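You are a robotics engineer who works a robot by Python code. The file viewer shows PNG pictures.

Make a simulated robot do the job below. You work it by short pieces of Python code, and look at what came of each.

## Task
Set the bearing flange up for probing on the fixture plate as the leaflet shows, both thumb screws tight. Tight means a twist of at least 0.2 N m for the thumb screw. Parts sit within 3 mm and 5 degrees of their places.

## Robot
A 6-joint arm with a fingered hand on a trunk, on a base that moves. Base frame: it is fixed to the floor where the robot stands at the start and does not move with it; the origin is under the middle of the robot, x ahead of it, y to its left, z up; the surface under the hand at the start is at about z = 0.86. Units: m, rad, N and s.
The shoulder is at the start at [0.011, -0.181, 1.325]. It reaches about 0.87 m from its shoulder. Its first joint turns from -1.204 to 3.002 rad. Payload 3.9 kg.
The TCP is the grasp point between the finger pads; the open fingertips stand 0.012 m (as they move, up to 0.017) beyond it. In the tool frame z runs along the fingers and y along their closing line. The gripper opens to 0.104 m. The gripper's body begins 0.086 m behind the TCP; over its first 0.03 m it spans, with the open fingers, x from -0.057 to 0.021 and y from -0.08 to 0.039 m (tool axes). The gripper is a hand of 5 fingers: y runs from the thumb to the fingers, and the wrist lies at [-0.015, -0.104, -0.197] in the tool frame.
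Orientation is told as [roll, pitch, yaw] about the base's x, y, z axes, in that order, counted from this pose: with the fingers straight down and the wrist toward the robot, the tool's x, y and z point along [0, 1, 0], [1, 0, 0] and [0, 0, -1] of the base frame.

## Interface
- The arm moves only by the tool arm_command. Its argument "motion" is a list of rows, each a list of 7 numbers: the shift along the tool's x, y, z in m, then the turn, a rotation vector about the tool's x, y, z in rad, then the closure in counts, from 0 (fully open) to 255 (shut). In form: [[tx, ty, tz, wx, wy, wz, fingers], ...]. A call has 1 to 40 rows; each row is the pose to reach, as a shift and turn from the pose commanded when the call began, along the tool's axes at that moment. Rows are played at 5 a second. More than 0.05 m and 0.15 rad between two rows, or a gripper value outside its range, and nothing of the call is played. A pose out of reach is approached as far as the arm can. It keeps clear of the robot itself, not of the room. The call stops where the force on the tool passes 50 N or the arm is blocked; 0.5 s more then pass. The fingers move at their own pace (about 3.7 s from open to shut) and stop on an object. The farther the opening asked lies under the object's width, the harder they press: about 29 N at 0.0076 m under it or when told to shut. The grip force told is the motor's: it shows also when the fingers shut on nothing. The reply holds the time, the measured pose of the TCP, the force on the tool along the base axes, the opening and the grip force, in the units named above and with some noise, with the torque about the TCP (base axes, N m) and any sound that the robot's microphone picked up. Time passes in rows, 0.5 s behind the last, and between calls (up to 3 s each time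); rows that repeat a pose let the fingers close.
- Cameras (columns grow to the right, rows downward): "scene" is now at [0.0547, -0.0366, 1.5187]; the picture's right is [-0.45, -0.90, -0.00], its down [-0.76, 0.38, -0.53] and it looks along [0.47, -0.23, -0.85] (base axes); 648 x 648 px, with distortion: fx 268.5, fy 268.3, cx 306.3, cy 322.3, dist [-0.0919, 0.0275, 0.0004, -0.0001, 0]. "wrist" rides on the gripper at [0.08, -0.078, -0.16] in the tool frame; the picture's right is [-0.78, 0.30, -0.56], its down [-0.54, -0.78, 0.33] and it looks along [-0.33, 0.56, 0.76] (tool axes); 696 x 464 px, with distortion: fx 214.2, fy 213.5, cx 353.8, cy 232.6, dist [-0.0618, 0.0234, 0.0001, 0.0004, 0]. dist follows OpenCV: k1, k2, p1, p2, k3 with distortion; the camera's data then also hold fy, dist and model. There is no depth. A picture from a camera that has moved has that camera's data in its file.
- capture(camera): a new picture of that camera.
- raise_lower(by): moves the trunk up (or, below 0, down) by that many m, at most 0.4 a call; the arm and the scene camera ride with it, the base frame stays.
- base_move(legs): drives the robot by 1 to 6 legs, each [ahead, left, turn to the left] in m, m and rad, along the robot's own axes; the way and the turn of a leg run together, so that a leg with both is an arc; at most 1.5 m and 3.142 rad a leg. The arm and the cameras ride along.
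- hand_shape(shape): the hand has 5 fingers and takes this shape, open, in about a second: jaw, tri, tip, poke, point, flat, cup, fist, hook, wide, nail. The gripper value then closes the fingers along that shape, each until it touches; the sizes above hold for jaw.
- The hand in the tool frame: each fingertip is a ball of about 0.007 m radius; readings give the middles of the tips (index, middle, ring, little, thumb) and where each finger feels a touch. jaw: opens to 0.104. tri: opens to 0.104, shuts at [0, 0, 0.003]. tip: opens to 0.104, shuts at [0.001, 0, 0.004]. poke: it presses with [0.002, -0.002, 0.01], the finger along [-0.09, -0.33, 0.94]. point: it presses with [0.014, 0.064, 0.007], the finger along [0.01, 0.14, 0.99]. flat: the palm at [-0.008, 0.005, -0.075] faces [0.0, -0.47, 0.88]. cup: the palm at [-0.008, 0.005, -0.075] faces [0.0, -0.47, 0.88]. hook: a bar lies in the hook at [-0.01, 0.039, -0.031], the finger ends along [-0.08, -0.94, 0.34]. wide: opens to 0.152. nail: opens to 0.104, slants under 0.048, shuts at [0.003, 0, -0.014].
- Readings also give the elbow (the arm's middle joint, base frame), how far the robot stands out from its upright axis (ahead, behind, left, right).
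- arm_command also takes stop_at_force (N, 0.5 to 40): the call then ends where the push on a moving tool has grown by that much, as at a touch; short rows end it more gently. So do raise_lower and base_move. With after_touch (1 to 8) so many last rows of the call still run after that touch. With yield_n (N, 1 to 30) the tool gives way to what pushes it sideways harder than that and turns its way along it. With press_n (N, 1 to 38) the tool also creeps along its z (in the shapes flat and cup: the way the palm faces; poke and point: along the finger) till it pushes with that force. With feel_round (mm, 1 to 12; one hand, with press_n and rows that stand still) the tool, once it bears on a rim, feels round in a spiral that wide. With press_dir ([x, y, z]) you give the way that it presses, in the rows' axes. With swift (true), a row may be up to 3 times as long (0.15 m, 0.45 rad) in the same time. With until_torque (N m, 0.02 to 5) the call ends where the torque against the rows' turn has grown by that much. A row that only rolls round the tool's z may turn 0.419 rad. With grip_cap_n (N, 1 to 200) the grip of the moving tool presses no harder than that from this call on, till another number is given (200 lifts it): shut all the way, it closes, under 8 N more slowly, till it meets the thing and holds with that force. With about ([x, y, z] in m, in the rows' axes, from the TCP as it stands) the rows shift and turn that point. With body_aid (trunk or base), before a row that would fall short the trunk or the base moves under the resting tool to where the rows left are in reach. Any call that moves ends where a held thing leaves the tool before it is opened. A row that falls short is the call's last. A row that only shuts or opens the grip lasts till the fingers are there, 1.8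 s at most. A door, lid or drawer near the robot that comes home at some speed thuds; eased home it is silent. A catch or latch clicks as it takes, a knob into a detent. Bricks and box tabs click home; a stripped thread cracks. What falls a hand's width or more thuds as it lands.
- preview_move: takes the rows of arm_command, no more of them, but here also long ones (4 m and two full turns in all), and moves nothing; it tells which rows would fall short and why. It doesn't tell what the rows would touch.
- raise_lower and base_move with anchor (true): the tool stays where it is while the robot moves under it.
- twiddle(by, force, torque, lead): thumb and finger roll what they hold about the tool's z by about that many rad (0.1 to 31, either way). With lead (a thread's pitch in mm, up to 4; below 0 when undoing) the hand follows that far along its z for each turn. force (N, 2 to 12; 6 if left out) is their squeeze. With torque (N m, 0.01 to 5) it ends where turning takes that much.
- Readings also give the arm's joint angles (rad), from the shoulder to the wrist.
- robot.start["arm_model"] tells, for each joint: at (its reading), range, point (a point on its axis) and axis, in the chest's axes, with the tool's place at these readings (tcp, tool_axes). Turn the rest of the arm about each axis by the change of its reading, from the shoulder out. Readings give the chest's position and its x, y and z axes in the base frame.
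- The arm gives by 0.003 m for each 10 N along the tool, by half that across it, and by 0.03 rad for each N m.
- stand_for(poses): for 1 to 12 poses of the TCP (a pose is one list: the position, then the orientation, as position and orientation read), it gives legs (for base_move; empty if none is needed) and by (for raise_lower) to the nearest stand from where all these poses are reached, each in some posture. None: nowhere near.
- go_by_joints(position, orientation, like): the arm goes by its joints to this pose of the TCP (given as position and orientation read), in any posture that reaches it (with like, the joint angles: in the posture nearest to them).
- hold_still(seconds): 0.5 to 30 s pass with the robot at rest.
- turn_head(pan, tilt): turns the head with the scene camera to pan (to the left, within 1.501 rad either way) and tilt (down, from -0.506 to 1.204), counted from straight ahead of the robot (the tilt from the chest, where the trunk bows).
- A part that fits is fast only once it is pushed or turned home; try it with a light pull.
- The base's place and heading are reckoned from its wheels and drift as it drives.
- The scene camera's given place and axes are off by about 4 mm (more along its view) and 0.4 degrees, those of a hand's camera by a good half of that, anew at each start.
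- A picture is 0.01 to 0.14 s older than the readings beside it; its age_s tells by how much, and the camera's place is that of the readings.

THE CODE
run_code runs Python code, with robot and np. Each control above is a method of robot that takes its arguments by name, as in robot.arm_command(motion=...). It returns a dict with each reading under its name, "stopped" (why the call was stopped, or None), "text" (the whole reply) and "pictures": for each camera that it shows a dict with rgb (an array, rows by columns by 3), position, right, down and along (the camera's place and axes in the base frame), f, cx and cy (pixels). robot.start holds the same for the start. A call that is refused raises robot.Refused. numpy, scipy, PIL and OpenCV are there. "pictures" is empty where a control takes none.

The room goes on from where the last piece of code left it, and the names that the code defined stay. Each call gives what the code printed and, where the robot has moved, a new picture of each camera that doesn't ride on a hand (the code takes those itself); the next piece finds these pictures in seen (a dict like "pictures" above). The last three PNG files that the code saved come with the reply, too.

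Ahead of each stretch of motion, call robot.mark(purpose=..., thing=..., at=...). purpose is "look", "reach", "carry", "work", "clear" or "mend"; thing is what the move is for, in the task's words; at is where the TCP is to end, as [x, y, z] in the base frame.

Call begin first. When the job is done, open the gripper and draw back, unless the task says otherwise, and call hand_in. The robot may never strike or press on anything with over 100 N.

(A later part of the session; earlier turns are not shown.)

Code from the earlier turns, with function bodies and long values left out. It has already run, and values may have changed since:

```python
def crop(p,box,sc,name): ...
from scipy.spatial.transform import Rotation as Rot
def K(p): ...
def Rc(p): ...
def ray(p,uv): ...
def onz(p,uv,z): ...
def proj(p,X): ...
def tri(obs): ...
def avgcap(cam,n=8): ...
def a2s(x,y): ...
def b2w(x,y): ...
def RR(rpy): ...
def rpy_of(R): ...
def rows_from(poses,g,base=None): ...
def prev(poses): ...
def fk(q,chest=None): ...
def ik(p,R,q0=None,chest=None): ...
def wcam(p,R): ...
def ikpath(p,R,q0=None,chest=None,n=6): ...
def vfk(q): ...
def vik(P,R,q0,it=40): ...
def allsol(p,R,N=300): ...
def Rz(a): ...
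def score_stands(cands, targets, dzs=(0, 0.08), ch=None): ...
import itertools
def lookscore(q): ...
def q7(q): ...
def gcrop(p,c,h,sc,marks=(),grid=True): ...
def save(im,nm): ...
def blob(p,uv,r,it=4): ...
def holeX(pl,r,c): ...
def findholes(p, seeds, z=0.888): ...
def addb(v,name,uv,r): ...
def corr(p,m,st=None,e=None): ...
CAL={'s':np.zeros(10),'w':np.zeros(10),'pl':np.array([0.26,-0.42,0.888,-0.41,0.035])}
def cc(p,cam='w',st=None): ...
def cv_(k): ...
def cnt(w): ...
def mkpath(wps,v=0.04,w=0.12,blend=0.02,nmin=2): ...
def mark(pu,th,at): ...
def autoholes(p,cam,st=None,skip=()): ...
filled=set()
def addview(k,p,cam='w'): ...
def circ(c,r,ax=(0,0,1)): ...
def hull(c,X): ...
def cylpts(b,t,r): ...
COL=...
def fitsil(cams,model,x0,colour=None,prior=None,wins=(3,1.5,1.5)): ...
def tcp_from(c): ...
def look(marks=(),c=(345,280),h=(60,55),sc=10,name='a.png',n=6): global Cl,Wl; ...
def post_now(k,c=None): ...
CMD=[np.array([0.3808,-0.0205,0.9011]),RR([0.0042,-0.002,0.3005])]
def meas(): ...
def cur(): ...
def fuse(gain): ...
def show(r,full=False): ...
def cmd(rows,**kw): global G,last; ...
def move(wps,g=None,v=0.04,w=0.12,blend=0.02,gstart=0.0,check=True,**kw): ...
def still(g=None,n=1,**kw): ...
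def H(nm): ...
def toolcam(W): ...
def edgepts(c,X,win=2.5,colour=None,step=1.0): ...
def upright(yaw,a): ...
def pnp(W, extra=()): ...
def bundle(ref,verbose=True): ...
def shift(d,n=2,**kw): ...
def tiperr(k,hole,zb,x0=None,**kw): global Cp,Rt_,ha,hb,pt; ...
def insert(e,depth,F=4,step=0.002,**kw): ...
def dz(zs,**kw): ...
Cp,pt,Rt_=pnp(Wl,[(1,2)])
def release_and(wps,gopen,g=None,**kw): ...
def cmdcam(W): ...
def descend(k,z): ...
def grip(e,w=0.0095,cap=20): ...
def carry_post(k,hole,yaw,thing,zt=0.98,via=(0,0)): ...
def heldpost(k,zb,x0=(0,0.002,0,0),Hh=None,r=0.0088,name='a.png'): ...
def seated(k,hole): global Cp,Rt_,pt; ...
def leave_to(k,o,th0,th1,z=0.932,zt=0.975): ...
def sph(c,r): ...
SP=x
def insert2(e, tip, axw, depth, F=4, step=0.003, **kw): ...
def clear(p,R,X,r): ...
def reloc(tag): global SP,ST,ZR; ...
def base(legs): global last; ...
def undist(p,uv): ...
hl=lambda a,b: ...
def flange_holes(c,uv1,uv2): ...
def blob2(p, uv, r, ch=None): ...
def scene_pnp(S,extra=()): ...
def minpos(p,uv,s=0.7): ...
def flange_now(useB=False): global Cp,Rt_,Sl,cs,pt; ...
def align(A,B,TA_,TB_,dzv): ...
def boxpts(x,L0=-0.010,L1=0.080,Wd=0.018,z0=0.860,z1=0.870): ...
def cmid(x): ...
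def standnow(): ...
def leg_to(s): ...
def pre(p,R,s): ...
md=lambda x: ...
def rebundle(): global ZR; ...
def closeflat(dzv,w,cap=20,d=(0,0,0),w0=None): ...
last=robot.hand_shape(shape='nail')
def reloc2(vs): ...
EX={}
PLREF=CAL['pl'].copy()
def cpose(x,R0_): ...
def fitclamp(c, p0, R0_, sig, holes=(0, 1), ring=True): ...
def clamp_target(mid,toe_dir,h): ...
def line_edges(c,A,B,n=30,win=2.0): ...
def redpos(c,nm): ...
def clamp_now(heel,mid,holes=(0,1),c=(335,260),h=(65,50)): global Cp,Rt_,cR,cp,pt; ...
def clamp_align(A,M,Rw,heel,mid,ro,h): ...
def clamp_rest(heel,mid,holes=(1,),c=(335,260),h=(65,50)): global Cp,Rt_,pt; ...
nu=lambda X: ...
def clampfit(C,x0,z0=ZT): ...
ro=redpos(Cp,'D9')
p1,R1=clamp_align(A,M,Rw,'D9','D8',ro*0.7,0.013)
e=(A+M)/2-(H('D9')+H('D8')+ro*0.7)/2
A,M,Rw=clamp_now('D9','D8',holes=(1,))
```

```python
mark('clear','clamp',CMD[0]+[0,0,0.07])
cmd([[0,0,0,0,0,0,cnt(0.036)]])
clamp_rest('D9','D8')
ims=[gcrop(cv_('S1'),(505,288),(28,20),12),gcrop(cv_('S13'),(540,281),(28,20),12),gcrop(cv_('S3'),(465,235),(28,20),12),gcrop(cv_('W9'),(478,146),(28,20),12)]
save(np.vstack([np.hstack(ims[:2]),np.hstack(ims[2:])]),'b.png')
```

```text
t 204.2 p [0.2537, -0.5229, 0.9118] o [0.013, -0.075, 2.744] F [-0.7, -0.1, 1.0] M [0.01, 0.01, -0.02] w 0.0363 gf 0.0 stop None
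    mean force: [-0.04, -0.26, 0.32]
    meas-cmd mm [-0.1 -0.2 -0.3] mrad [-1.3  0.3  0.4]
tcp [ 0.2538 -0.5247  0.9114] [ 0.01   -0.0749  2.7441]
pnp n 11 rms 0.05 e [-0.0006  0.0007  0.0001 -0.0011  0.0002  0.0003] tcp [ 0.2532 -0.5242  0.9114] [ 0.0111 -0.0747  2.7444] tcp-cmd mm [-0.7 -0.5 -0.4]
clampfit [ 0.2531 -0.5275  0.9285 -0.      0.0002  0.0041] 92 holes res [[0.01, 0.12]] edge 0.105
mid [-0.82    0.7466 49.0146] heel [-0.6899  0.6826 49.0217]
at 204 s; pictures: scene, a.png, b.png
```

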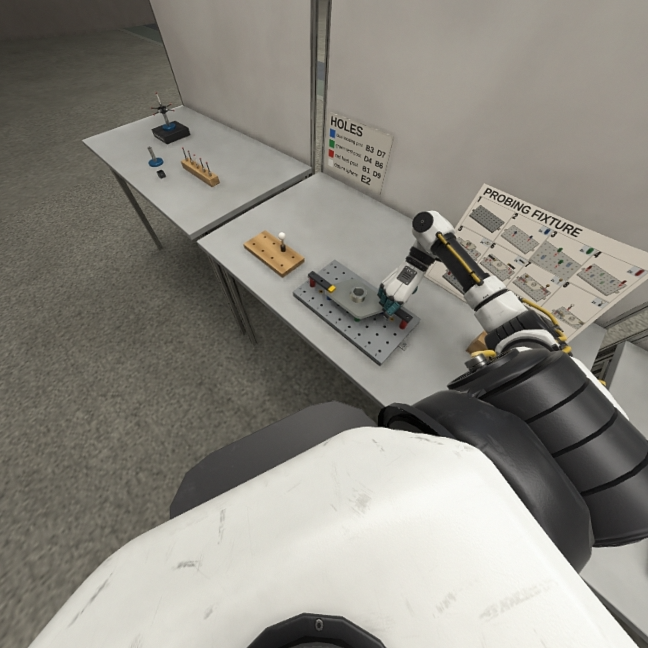

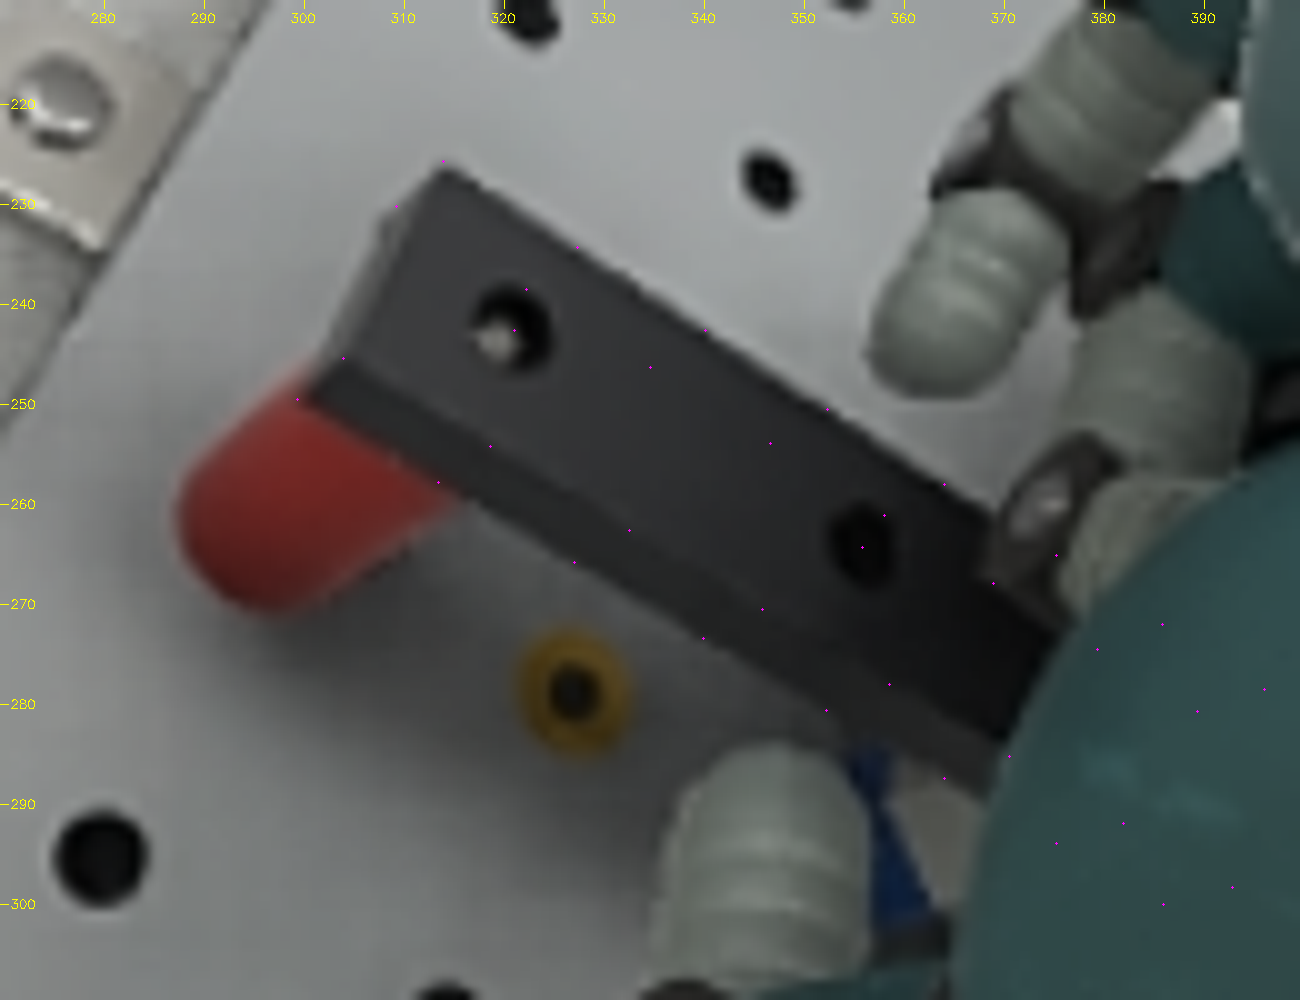

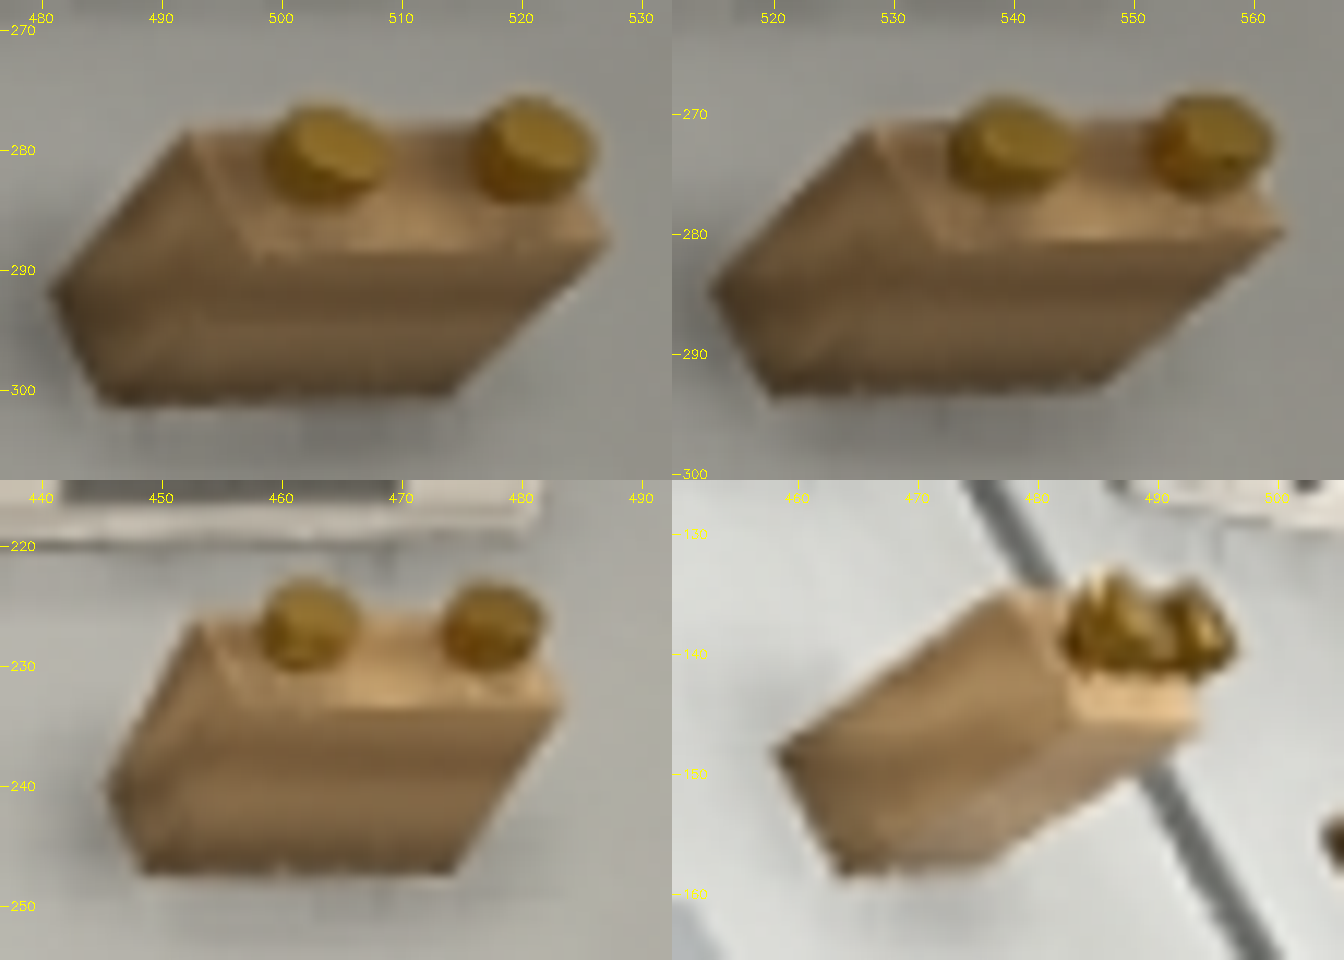

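```python
cs_=[cv_(k) for k in('S1','S13','S3','W9')]
def toNow(X): pl1=CAL['pl'];return Rz(pl1[3]-PLREF[3])@(np.array(X)-PLREF[:3])+pl1[:3]
s1=tri(list(zip(cs_,[(503.7,280.3),(539.7,272.8),(462.2,226.6),(486.5,137.6)])));s2=tri(list(zip(cs_,[(520.8,279.9),(556.4,272.5),(477.7,226.7),(492.5,138)])));print(s1,s2)
print(tri(list(zip(cs_,[(492.2,278.3),(528.2,271.2),(453,226.2),(477.5,134.5)]))),tri(list(zip(cs_,[(485,301.3),(519.7,293.9),(448.4,247.5),(463.5,158.7)]))))
EX['s1']=toNow(s1[0]);EX['s2']=toNow(s2[0]);print(EX,SP)
c=np.array([k for k in itertools.product(np.arange(-0.45,-0.05,0.025),np.arange(-0.5,0.15,0.025),np.arange(-0.5,0.41,0.1)) if 0.918*k[0]-0.395*k[1]<-0.03])
ys=[-0.7,-0.4,-0.1,0.2]
T=[(EX['s1'],ys),(EX['s2'],ys),(H('D8')+[0,0,0.06],ys),(H('B2')+[0,0,0.06],ys),(SP[:3],ys+[0.5]),(H('E2')+[0,0,0.06],ys)]
sc,by=score_stands(c,T,dzs=(0,0.1))
for cols in([0,1,2,3],[0,1,2,3,4,5]):
    for i in np.argsort(-sc[:,cols].min(1))[:5]: print(c[i].round(3),sc[i].round(3),by[i])
    print()
```

```text
(array([ 0.2494, -0.7729,  0.9366]), [array([-0.1,  0.1]), array([-0., -0.]), array([0.1, 0. ]), array([ 0.1, -0.1])]) (array([ 0.227 , -0.8252,  0.9364]), [array([0.1, 0.1]), array([-0.1, -0.2]), array([ 0. , -0.1]), array([-0. ,  0.2])])
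(array([ 0.2743, -0.7604,  0.9251]), [array([0.1, 0.2]), array([-0.2, -0.1]), array([ 0.1, -0.3]), array([-0. ,  0.2])]) (array([ 0.2398, -0.7435,  0.8599]), [array([-0. ,  0.2]), array([-0.1, -0.3]), array([0. , 0.1]), array([ 0.1, -0.1])])
{'s1': array([ 0.2532, -0.7756,  0.9366]), 's2': array([ 0.2311, -0.828 ,  0.9364])} [ 0.3897 -0.1301  0.9405  0.0123]
[-0.425 -0.35   0.3  ] [ 0.077  0.072  0.124  0.069 -0.124 -0.033] [-0.4 -0.7 -0.1  0.2  0.5  0.2]
[-0.45 -0.4   0.4 ] [ 0.079  0.07   0.117  0.065 -0.147 -0.051] [-0.7 -0.7 -0.1  0.2  0.5  0.2]
[-0.4   -0.325  0.3  ] [ 0.079  0.065  0.128  0.083 -0.094 -0.027] [-0.7 -0.7 -0.4  0.2  0.5 -0.4]
[-0.45  -0.375  0.4  ] [ 0.072  0.065  0.117  0.076 -0.136 -0.046] [-0.7 -0.7 -0.1  0.2  0.5  0.2]
[-0.425 -0.325  0.3  ] [ 0.068  0.063  0.121  0.097 -0.113 -0.028] [-0.7 -0.7 -0.1  0.2  0.2  0.2]

[-0.3  -0.15  0.2 ] [0.046 0.036 0.081 0.131 0.062 0.122] [-0.7 -0.7 -0.7 -0.4  0.5 -0.1]
[-0.3   -0.175  0.2  ] [0.047 0.035 0.088 0.123 0.031 0.123] [-0.7 -0.7 -0.7 -0.1  0.5 -0.1]
[-0.275 -0.125  0.2  ] [0.032 0.027 0.057 0.128 0.08  0.13 ] [-0.7 -0.7 -0.7 -0.7  0.5 -0.1]
[-0.35  -0.175  0.3  ] [0.036 0.024 0.085 0.138 0.035 0.099] [-0.4 -0.7 -0.7 -0.4  0.2 -0.1]
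[-0.325 -0.175  0.2  ] [0.057 0.019 0.101 0.133 0.039 0.106] [-0.7 -0.7 -0.7 -0.1  0.5 -0.1]
at 204 s; pictures: none, as the robot has not moved
```

```python
p_,R_=cur()
move([(np.r_[p_[:2],0.96],R_),(np.r_[p_[:2]+[0,0.02],1.01],Rz(-0.5)@R_)])
mark('reach','thumb screw',EX['s1'])
sS=[-0.405,-0.335,0.3];base([leg_to(sS)]);print(standnow())
last=robot.hand_shape(shape='tip');G=0;print(last['fingertips'])
Sl,_=avgcap('scene');h=autoholes(Sl,'s',skip=filled);print(len(h))
save(gcrop(Sl,proj(Sl,H('C7')),(100,50),7,[proj(cc(Sl,'s'),[holeX(CAL['pl'],r,k) for r in range(5) for k in range(9)]+[EX['s1'],EX['s2']])]),'a.png')
```

```text
t 206.4 p [0.2537, -0.5032, 1.0108] o [0.013, -0.079, 2.248] F [0.1, -0.3, -0.6] M [0.02, 0.01, 0.03] w 0.0363 gf 0.0 stop None
    meas-cmd mm [-0.5  0.8 -0.3] mrad [2.2 3.7 3.5]
t 208.8 p [0.0327, -0.6177, 1.0106] o [0.012, -0.078, 1.725] F [-0.5, 1.1, -0.1] M [-0.02, 0.01, -0.02] w 0.0363 gf 0.1 stop None
[-0.412, -0.337, 0.317] [-0.4364, -0.3474, 1.3225] [0.9495, 0.3136, -0.0032]
[-0.4111 -0.3396  0.319 ]
[[0.0004, 0.0583, 0.0035], [-0.0095, -0.0046, -0.0476], [-0.0251, -0.0066, -0.0554], [-0.0368, -0.0074, -0.0627], [0.0017, -0.0589, 0.0026]]
17
at 210 s; pictures: scene, a.png
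```

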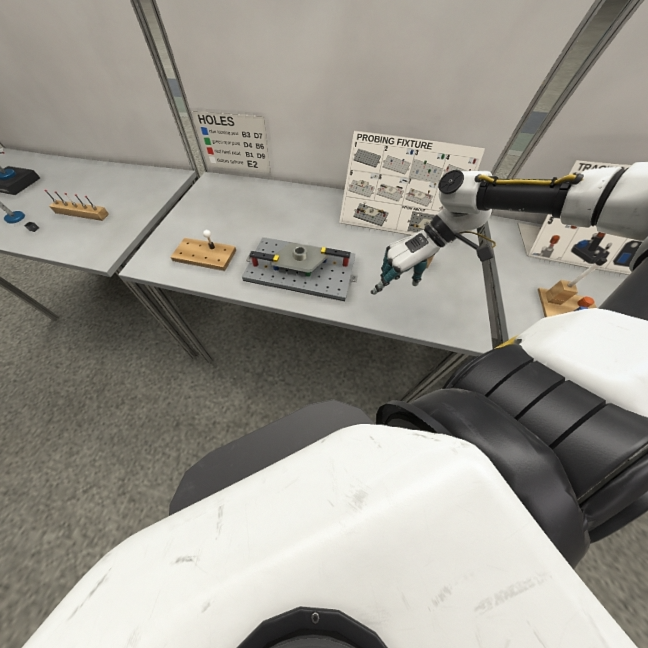

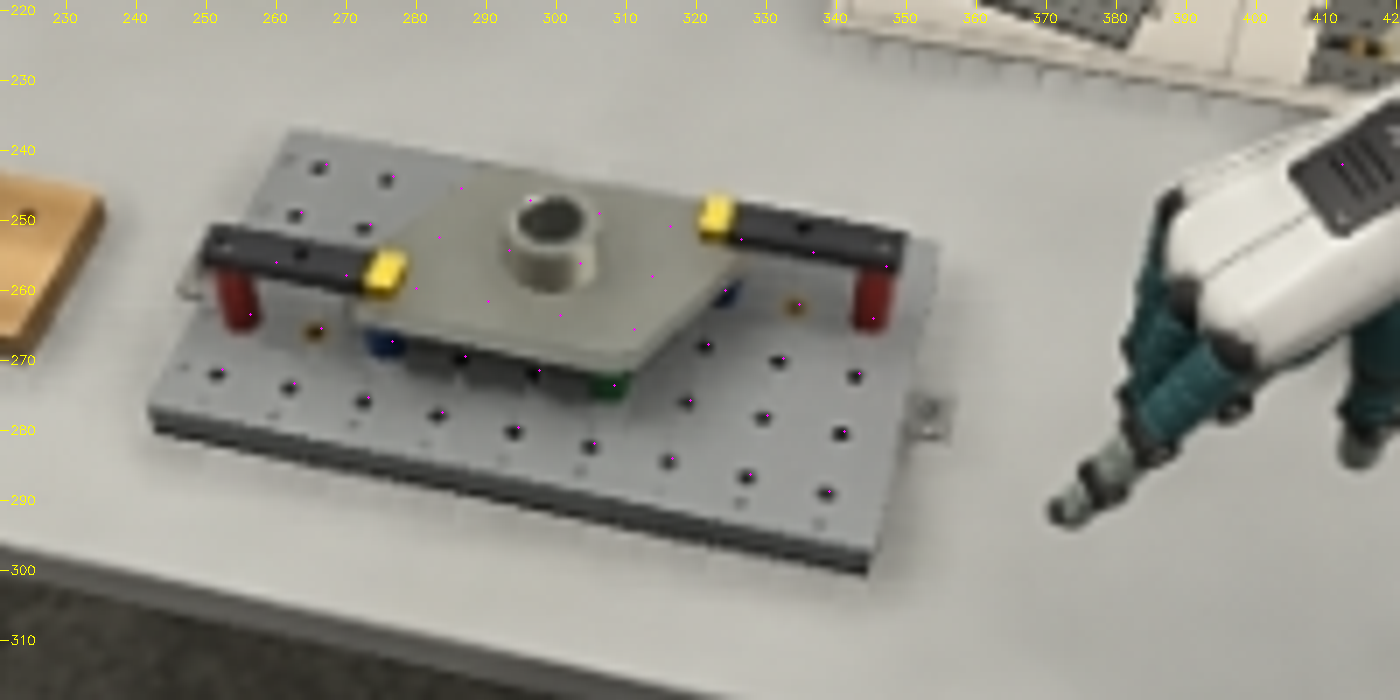

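```python
reloc2([(cc(Sl,'s'),h)])
oS=[0,0,-0.5];tp=np.r_[EX['s1'][:2],0.972]
move([([0.19,-0.69,1.005],[0,0,0.6]),(tp+[0,0,0.025],oS),(tp,oS)],g=cnt(0.042));print(last['fingertips'],last['joint angles'])
look(c=(350,285),h=(70,60),sc=9,marks=[cylpts(EX[k]-[0,0,0.007],EX[k]+[0,0,0.007],0.013) for k in('s1','s2')],n=10)
Sl,_=avgcap('scene');save(gcrop(Sl,proj(Sl,EX['s1']),(40,30),14),'b.png')
```

```text
plate change [-0.0021  0.0026  0.      0.0058  0.    ]
t 215.4 p [0.253, -0.7717, 0.973] o [0.002, 0.004, -0.496] F [0.0, 0.1, 0.2] M [-0.01, -0.05, -0.01] w 0.0422 gf 0.0 stop None
    meas-cmd mm [0.3 1.5 0.8] mrad [2.6 1.9 3.2]
[[-0.0004, 0.0284, 0.0042], [-0.0095, -0.0046, -0.0476], [-0.0251, -0.0066, -0.0554], [-0.0362, -0.0079, -0.0608], [-0.0001, -0.0292, 0.0029]] [0.428, 0.768, 0.0, 1.244, 0.335, -1.215, 0.62]
tcp [ 0.254  -0.7714  0.9726] [ 0.0008  0.0019 -0.4976]
at 215 s; pictures: scene, a.png, b.png
```

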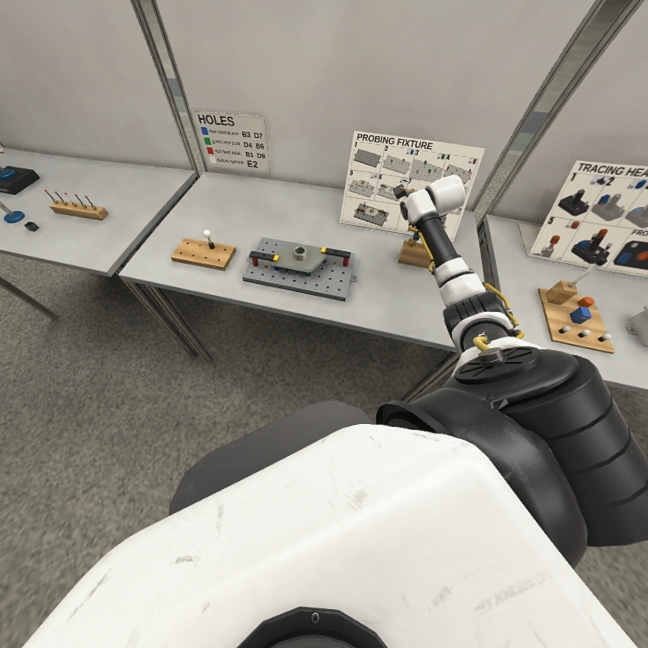

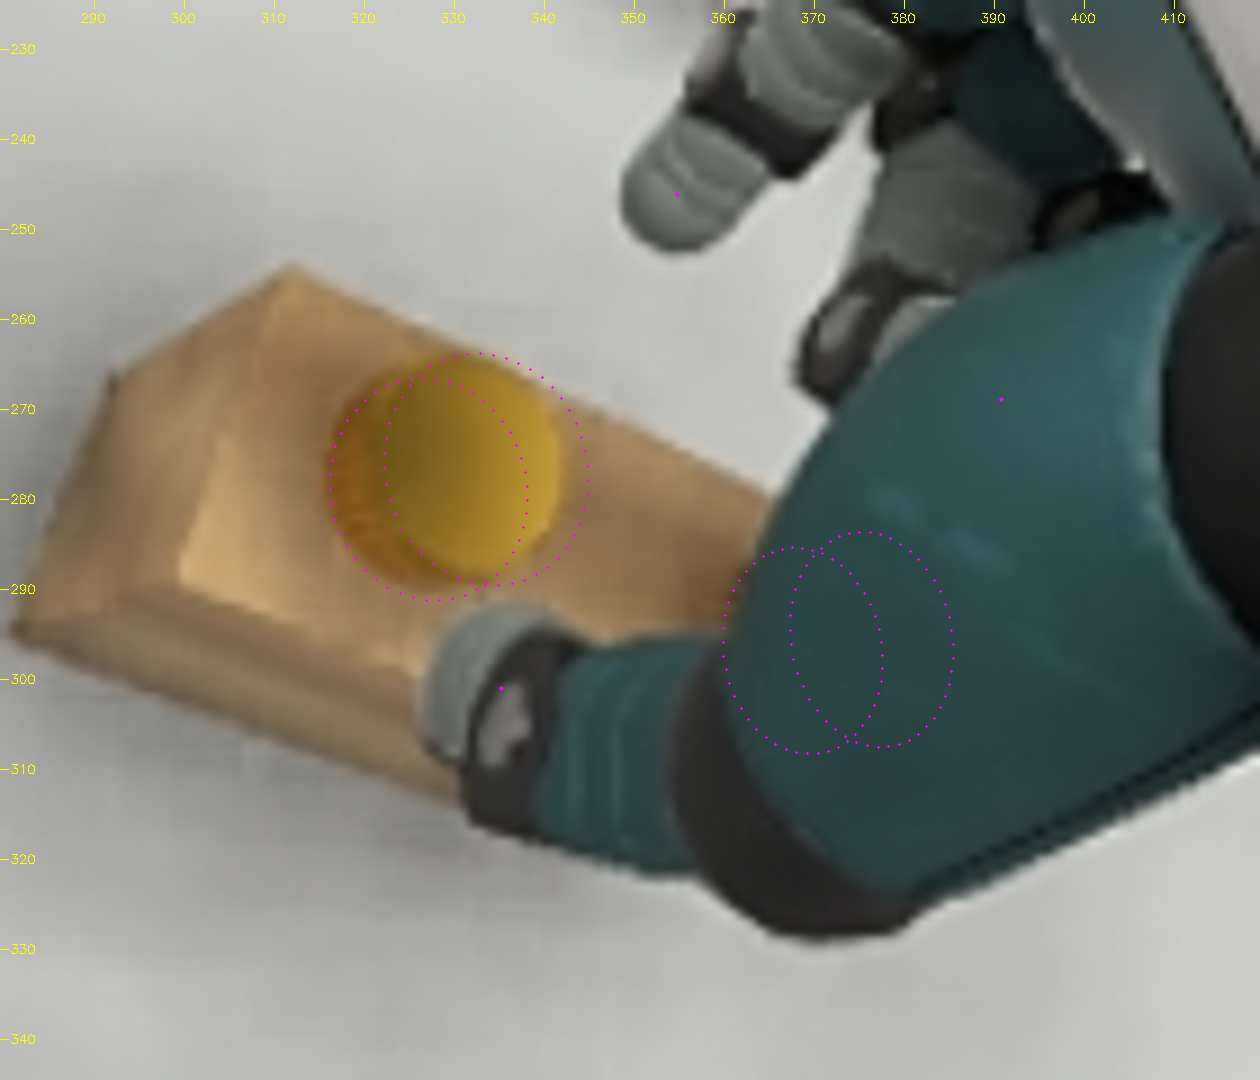

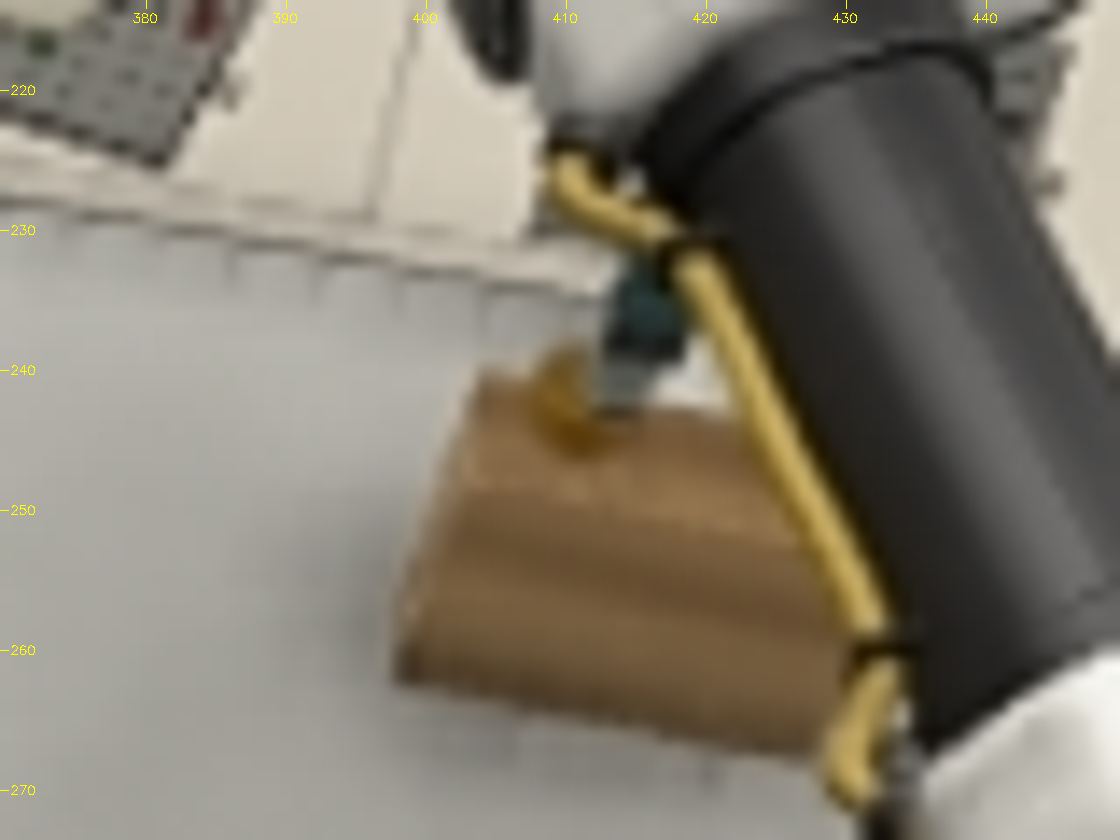

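```python
COL['y']=lambda c:c[2]<0.42*c[0] and c[2]<0.55*c[1]
hd=lambda x:cylpts([x[0],x[1],x[2]-x[4]/2],[x[0],x[1],x[2]+x[4]/2],x[3])
for s_ in(s1,s2):
    x,E,e_=fitsil([cv_(k) for k in('S0','S1','S13','S3','S4','S8')],hd,[*s_[0],0.013,0.011],COL['y'],wins=(1.5,1.2,1.0));print(x,[len(q) for q in E],e_)
Ca=cmdcam(Wl);x,E,e_=fitsil([Ca],hd,[*EX['s1'],0.013,0.011],COL['y'],prior=np.array([.01,.01,.0003,.002,.003]));print(x,len(E[0]),e_);xa=x
TO=np.array([0.0003,0.0,0.003])
Rn=RR(oS)@Rot.from_rotvec([-0.03,0,0]).as_matrix();p1=x[:3]-Rn@TO
cmd(rows_from([(p1+[0,0,z],Rn) for z in (0.028,0.021,0.014,0.008,0.003,0)],G),stop_at_force=3)
look(n=10);Cb=cmdcam(Wl);x,E,e_=fitsil([Cb],hd,xa,COL['y'],prior=np.array([.01,.01,.0003,.002,.003]));print(x,len(E[0]),e_,CMD[1].T@(x[:3]-CMD[0]))
save(gcrop(Wl,(345,272),(45,40),12,[proj(Cb,hd(x))]),'a.png')
```

```text
[ 0.2487 -0.7718  0.9367  0.0128  0.0115] [28, 28, 26, 26, 26, 26] 0.18725425452247116
[ 0.2271 -0.8246  0.9353  0.0127  0.0121] [32, 30, 31, 27, 27, 27] 0.17229522823940138
[ 0.2534 -0.7723  0.9366  0.013   0.009 ] 73 0.14955063181563874
t 217.1 p [0.2539, -0.7728, 0.9398] o [0.001, -0.031, -0.496] F [0.5, -0.1, -0.9] M [0.01, 0.0, 0.01] w 0.0422 gf 0.0 stop None
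    meas-cmd mm [ 0.9 -0.7 -0.5] mrad [-0.3 -1.3  2.7]
tcp [ 0.2543 -0.7737  0.9385] [-0.0003 -0.0316 -0.4986]
[ 0.2531 -0.7711  0.9366  0.0123  0.0116] 56 0.11484295560271751 [ 0.0013 -0.0011  0.0028]
at 217 s; pictures: scene, a.png
```

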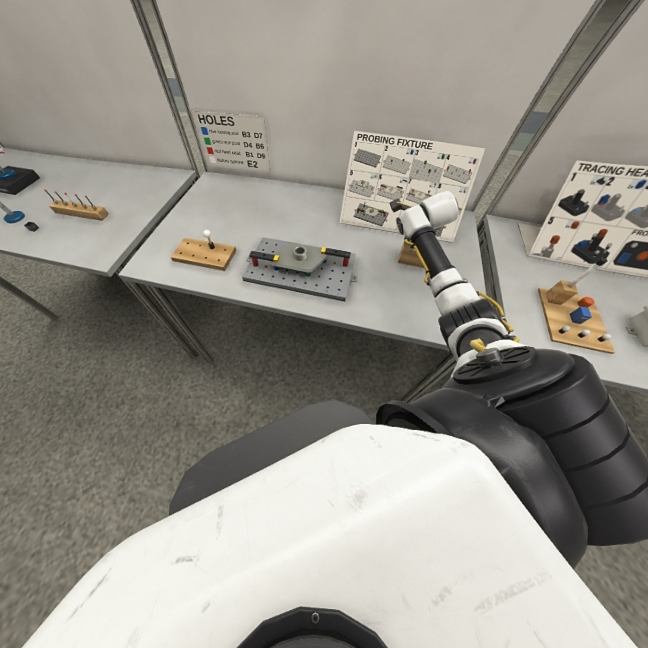

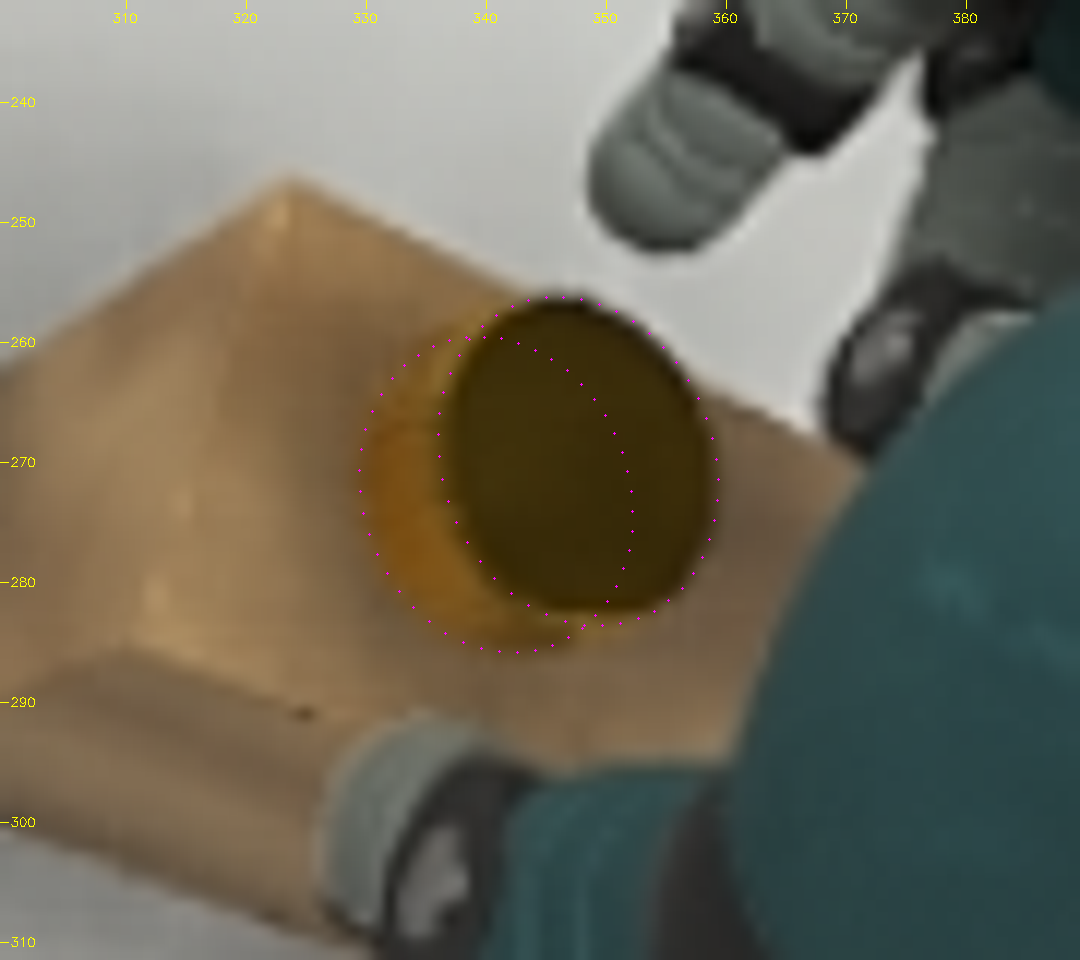

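```python
d=[0.0007,-0.0008,0.0003]
cmd([[*d,0,0,0,cnt(0.033)],[*d,0,0,0,255],[*d,0,0,0,255]],grip_cap_n=7);print(last['fingertips'])
look(c=(345,272),h=(45,40),sc=12,name='b.png');WS1=Wl;CS1=cur()
assert 4<last['grip_force']<10 and last['grip_width']>0.018
mark('carry','thumb screw',H('D8')+[0,0,0.066])
dz([0.004,0.012,0.022,0.034,0.046,0.058,0.07,0.078],stop_at_force=4)
look(c=(330,282),h=(45,40),sc=12,n=10);print(last['fingertips'])
```

```text
t 219.2 p [0.2532, -0.7706, 0.9407] o [0.002, -0.031, -0.496] F [-1.3, 0.2, -0.7] M [0.0, 0.01, 0.0] w 0.0235 gf 6.5 stop None
    mean force: [-0.43, 0.13, 0.04]
    touch: [[0.0008, 0.0131, 0.0031], -, -, -, [-0.0001, -0.013, 0.0039]]
    meas-cmd mm [0.  0.4 0.2] mrad [ 1.4 -0.8  2.2]
[[0.0001, 0.0166, 0.0044], [-0.008, -0.0043, -0.0544], [-0.025, -0.0072, -0.0621], [-0.0356, -0.0083, -0.0676], [0.0003, -0.0195, 0.0027]]
tcp [ 0.253  -0.772   0.9382] [ 0.0015 -0.0298 -0.4983]
t 222.9 p [0.2532, -0.7735, 1.0181] o [0.001, -0.03, -0.496] F [-0.3, -0.5, -0.8] M [0.01, 0.02, 0.0] w 0.0232 gf 7.3 stop None
    touch: [[0.0009, 0.0136, 0.003], -, -, -, [-0.0005, -0.0127, 0.0029]]
    meas-cmd mm [ 0.  -1.3  0.2] mrad [0.3 0.7 1.1]
tcp [ 0.2529 -0.7723  1.0168] [-0.0001 -0.0291 -0.4994]
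[[0.0001, 0.0166, 0.0044], [-0.0082, -0.0018, -0.0593], [-0.025, -0.0047, -0.0652], [-0.0373, -0.0056, -0.0698], [0.0003, -0.0195, 0.0027]]
at 223 s; pictures: scene, b.png, a.png
```

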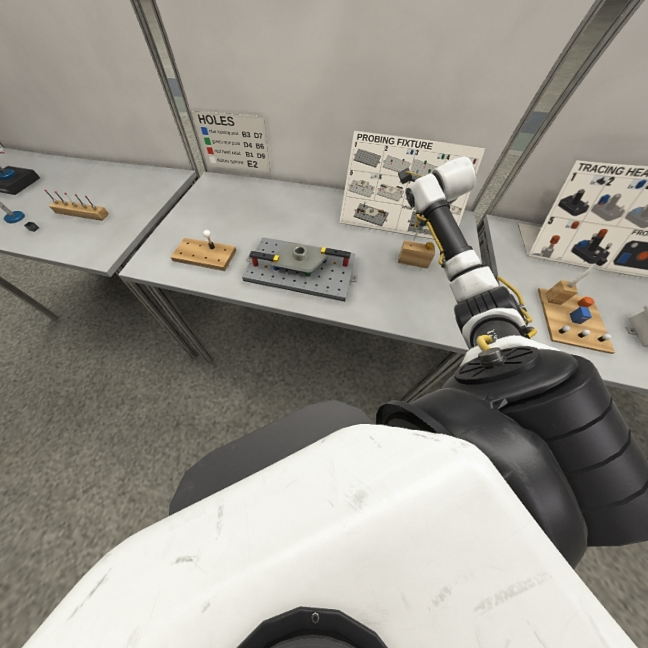

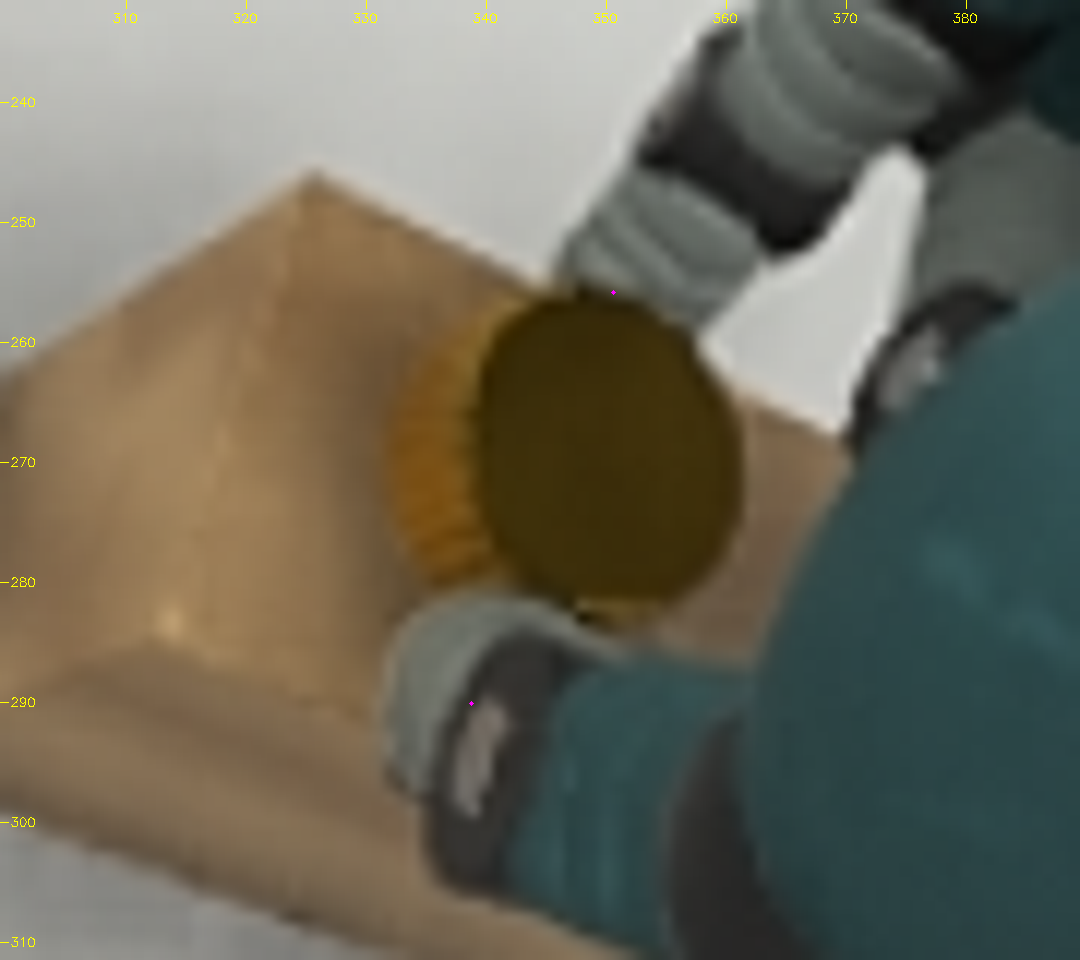

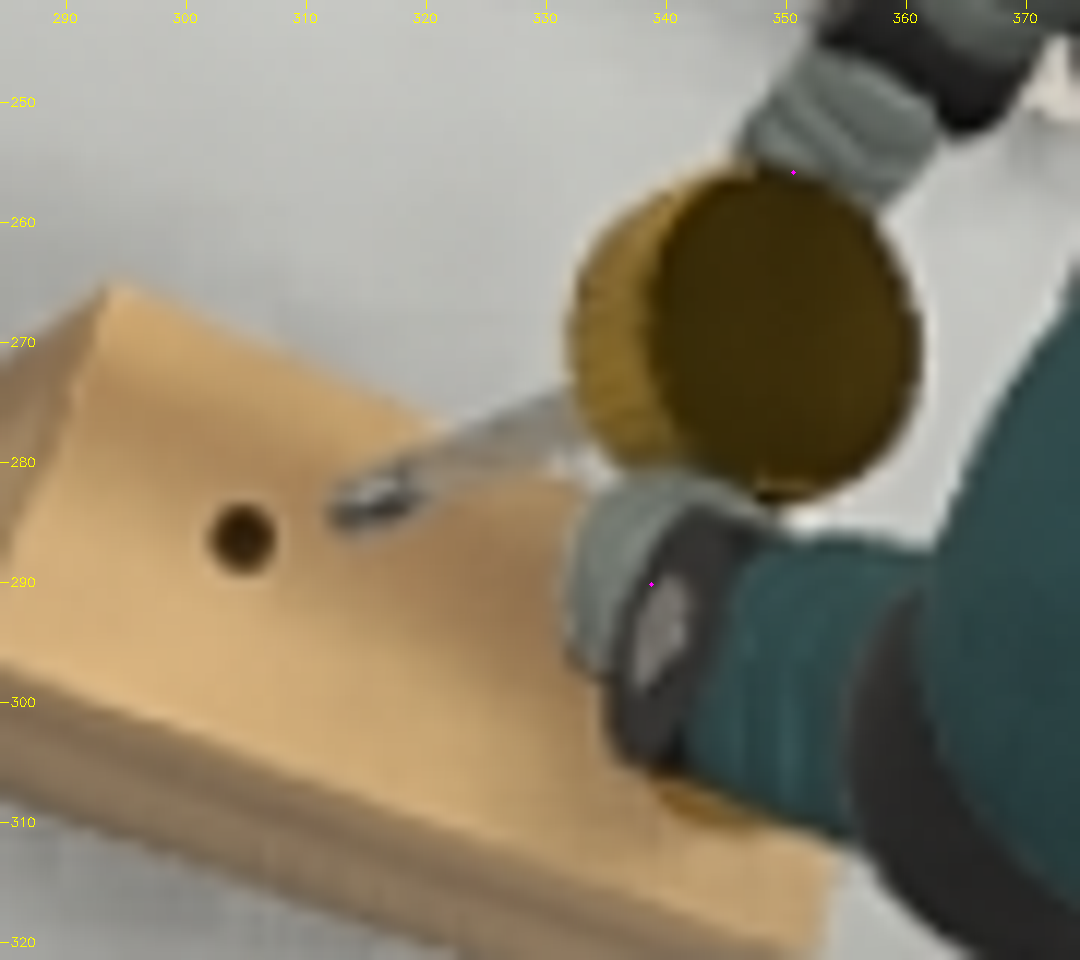

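```python
import inspect
print(cur(), G, H('D8'), H('B2'), H('E2'), SP, EX)
```

```text
(array([ 0.2531, -0.7719,  1.0173]), array([[ 0.4781,  0.8779,  0.0267],
       [ 0.8783, -0.4779, -0.014 ],
       [ 0.0005,  0.0301, -0.9995]])) 255.0 [ 0.2525 -0.5257  0.8795] [ 0.2688 -0.305   0.8795] [ 0.3657 -0.3454  0.8795] [ 0.386  -0.1267  0.9405  0.0123] {'s1': array([ 0.2532, -0.773 ,  0.9366]), 's2': array([ 0.2314, -0.8256,  0.9364])}
at 223 s; pictures: none, as the robot has not moved
```

```python
look(c=(335,275),h=(75,65),sc=7,name='a.png')
S,_=avgcap('scene',8);Cs=cc(S,'s')
save(S['rgb'],'s.png')
uv=proj(Cs,np.array([CMD[0]]))[0];print(uv, S['position'])
save(gcrop(S,(int(uv[0]),int(uv[1])+5),(40,40),10,[proj(Cs,np.array([CMD[0]+[0,0,-0.003],CMD[0]+[0,0,-0.069]]))]),'b.png')
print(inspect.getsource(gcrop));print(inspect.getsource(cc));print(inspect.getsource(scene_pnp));print(filled)
```

```text
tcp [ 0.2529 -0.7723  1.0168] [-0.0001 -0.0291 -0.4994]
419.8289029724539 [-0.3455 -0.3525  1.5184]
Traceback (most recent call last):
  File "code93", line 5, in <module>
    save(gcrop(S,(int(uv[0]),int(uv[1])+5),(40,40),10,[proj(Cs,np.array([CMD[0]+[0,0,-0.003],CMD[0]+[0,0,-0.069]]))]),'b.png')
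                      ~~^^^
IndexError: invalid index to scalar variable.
at 223 s; pictures: a.png, s.png
```

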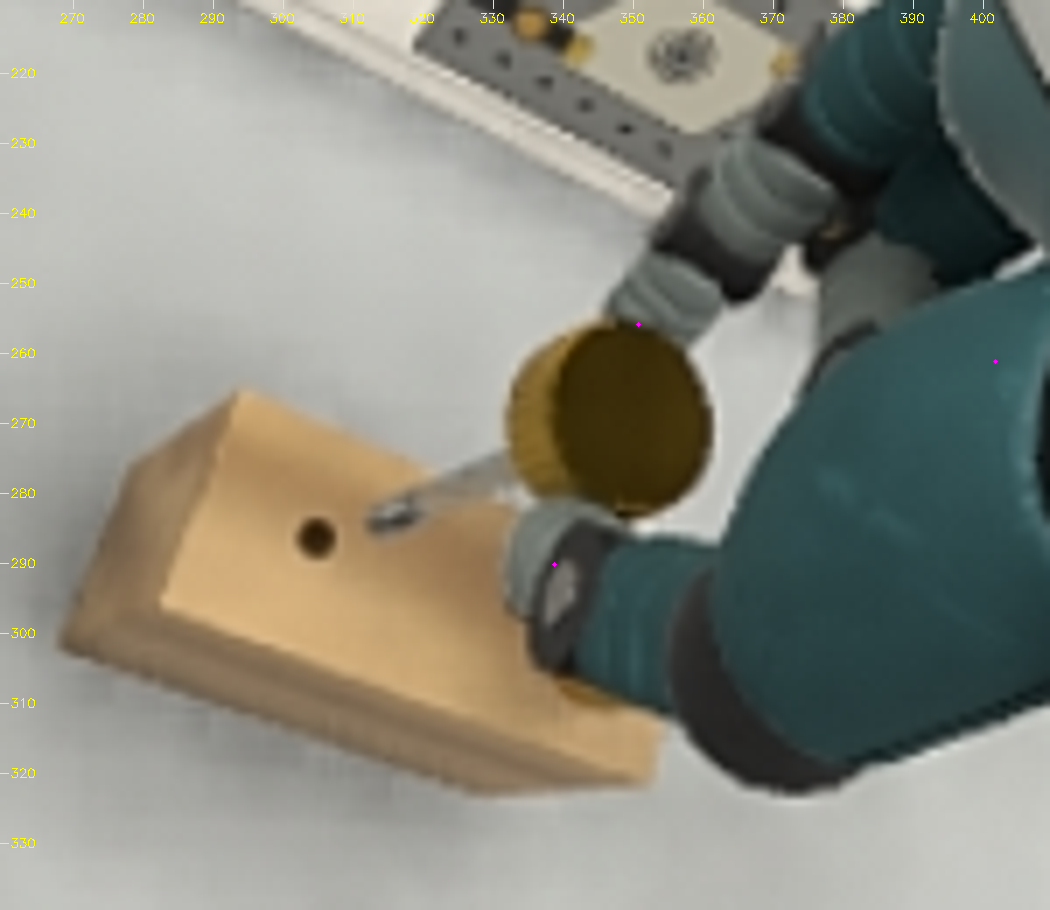

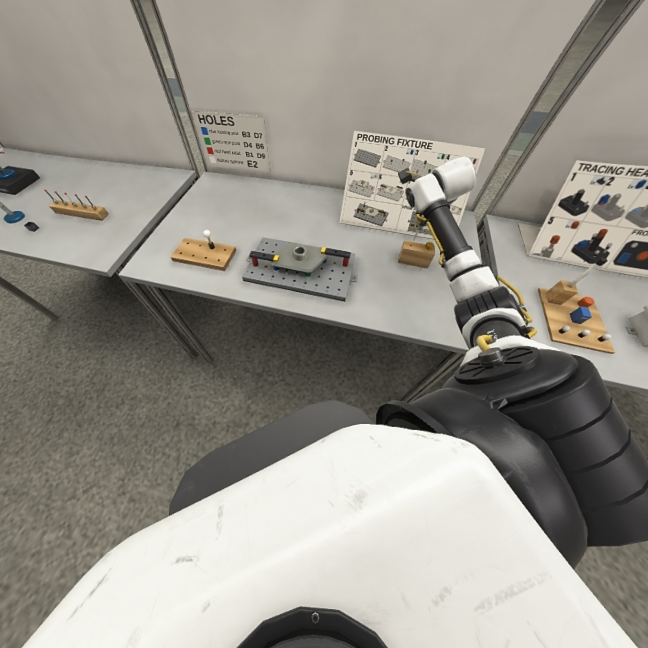

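```python
uv=proj(Cs,CMD[0]);print(uv)
save(gcrop(S,(int(uv[0]),int(uv[1])+12),(30,30),14,[proj(Cs,np.array([CMD[0]+[0,0,-0.003],CMD[0]+[0,0,-0.069]]))]),'b.png')
print(filled)
save(gcrop(Wl,(335,275),(30,25),16,[]),'a.png')
```

```text
[419.8289 221.3169]
{(3, 8), (1, 2), (2, 2), (2, 4), (3, 4), (1, 5), (1, 4), (2, 3), (3, 3), (2, 6), (3, 6), (1, 0), (1, 6), (3, 2), (2, 5), (1, 3), (3, 5)}
at 223 s; pictures: b.png, a.png
```

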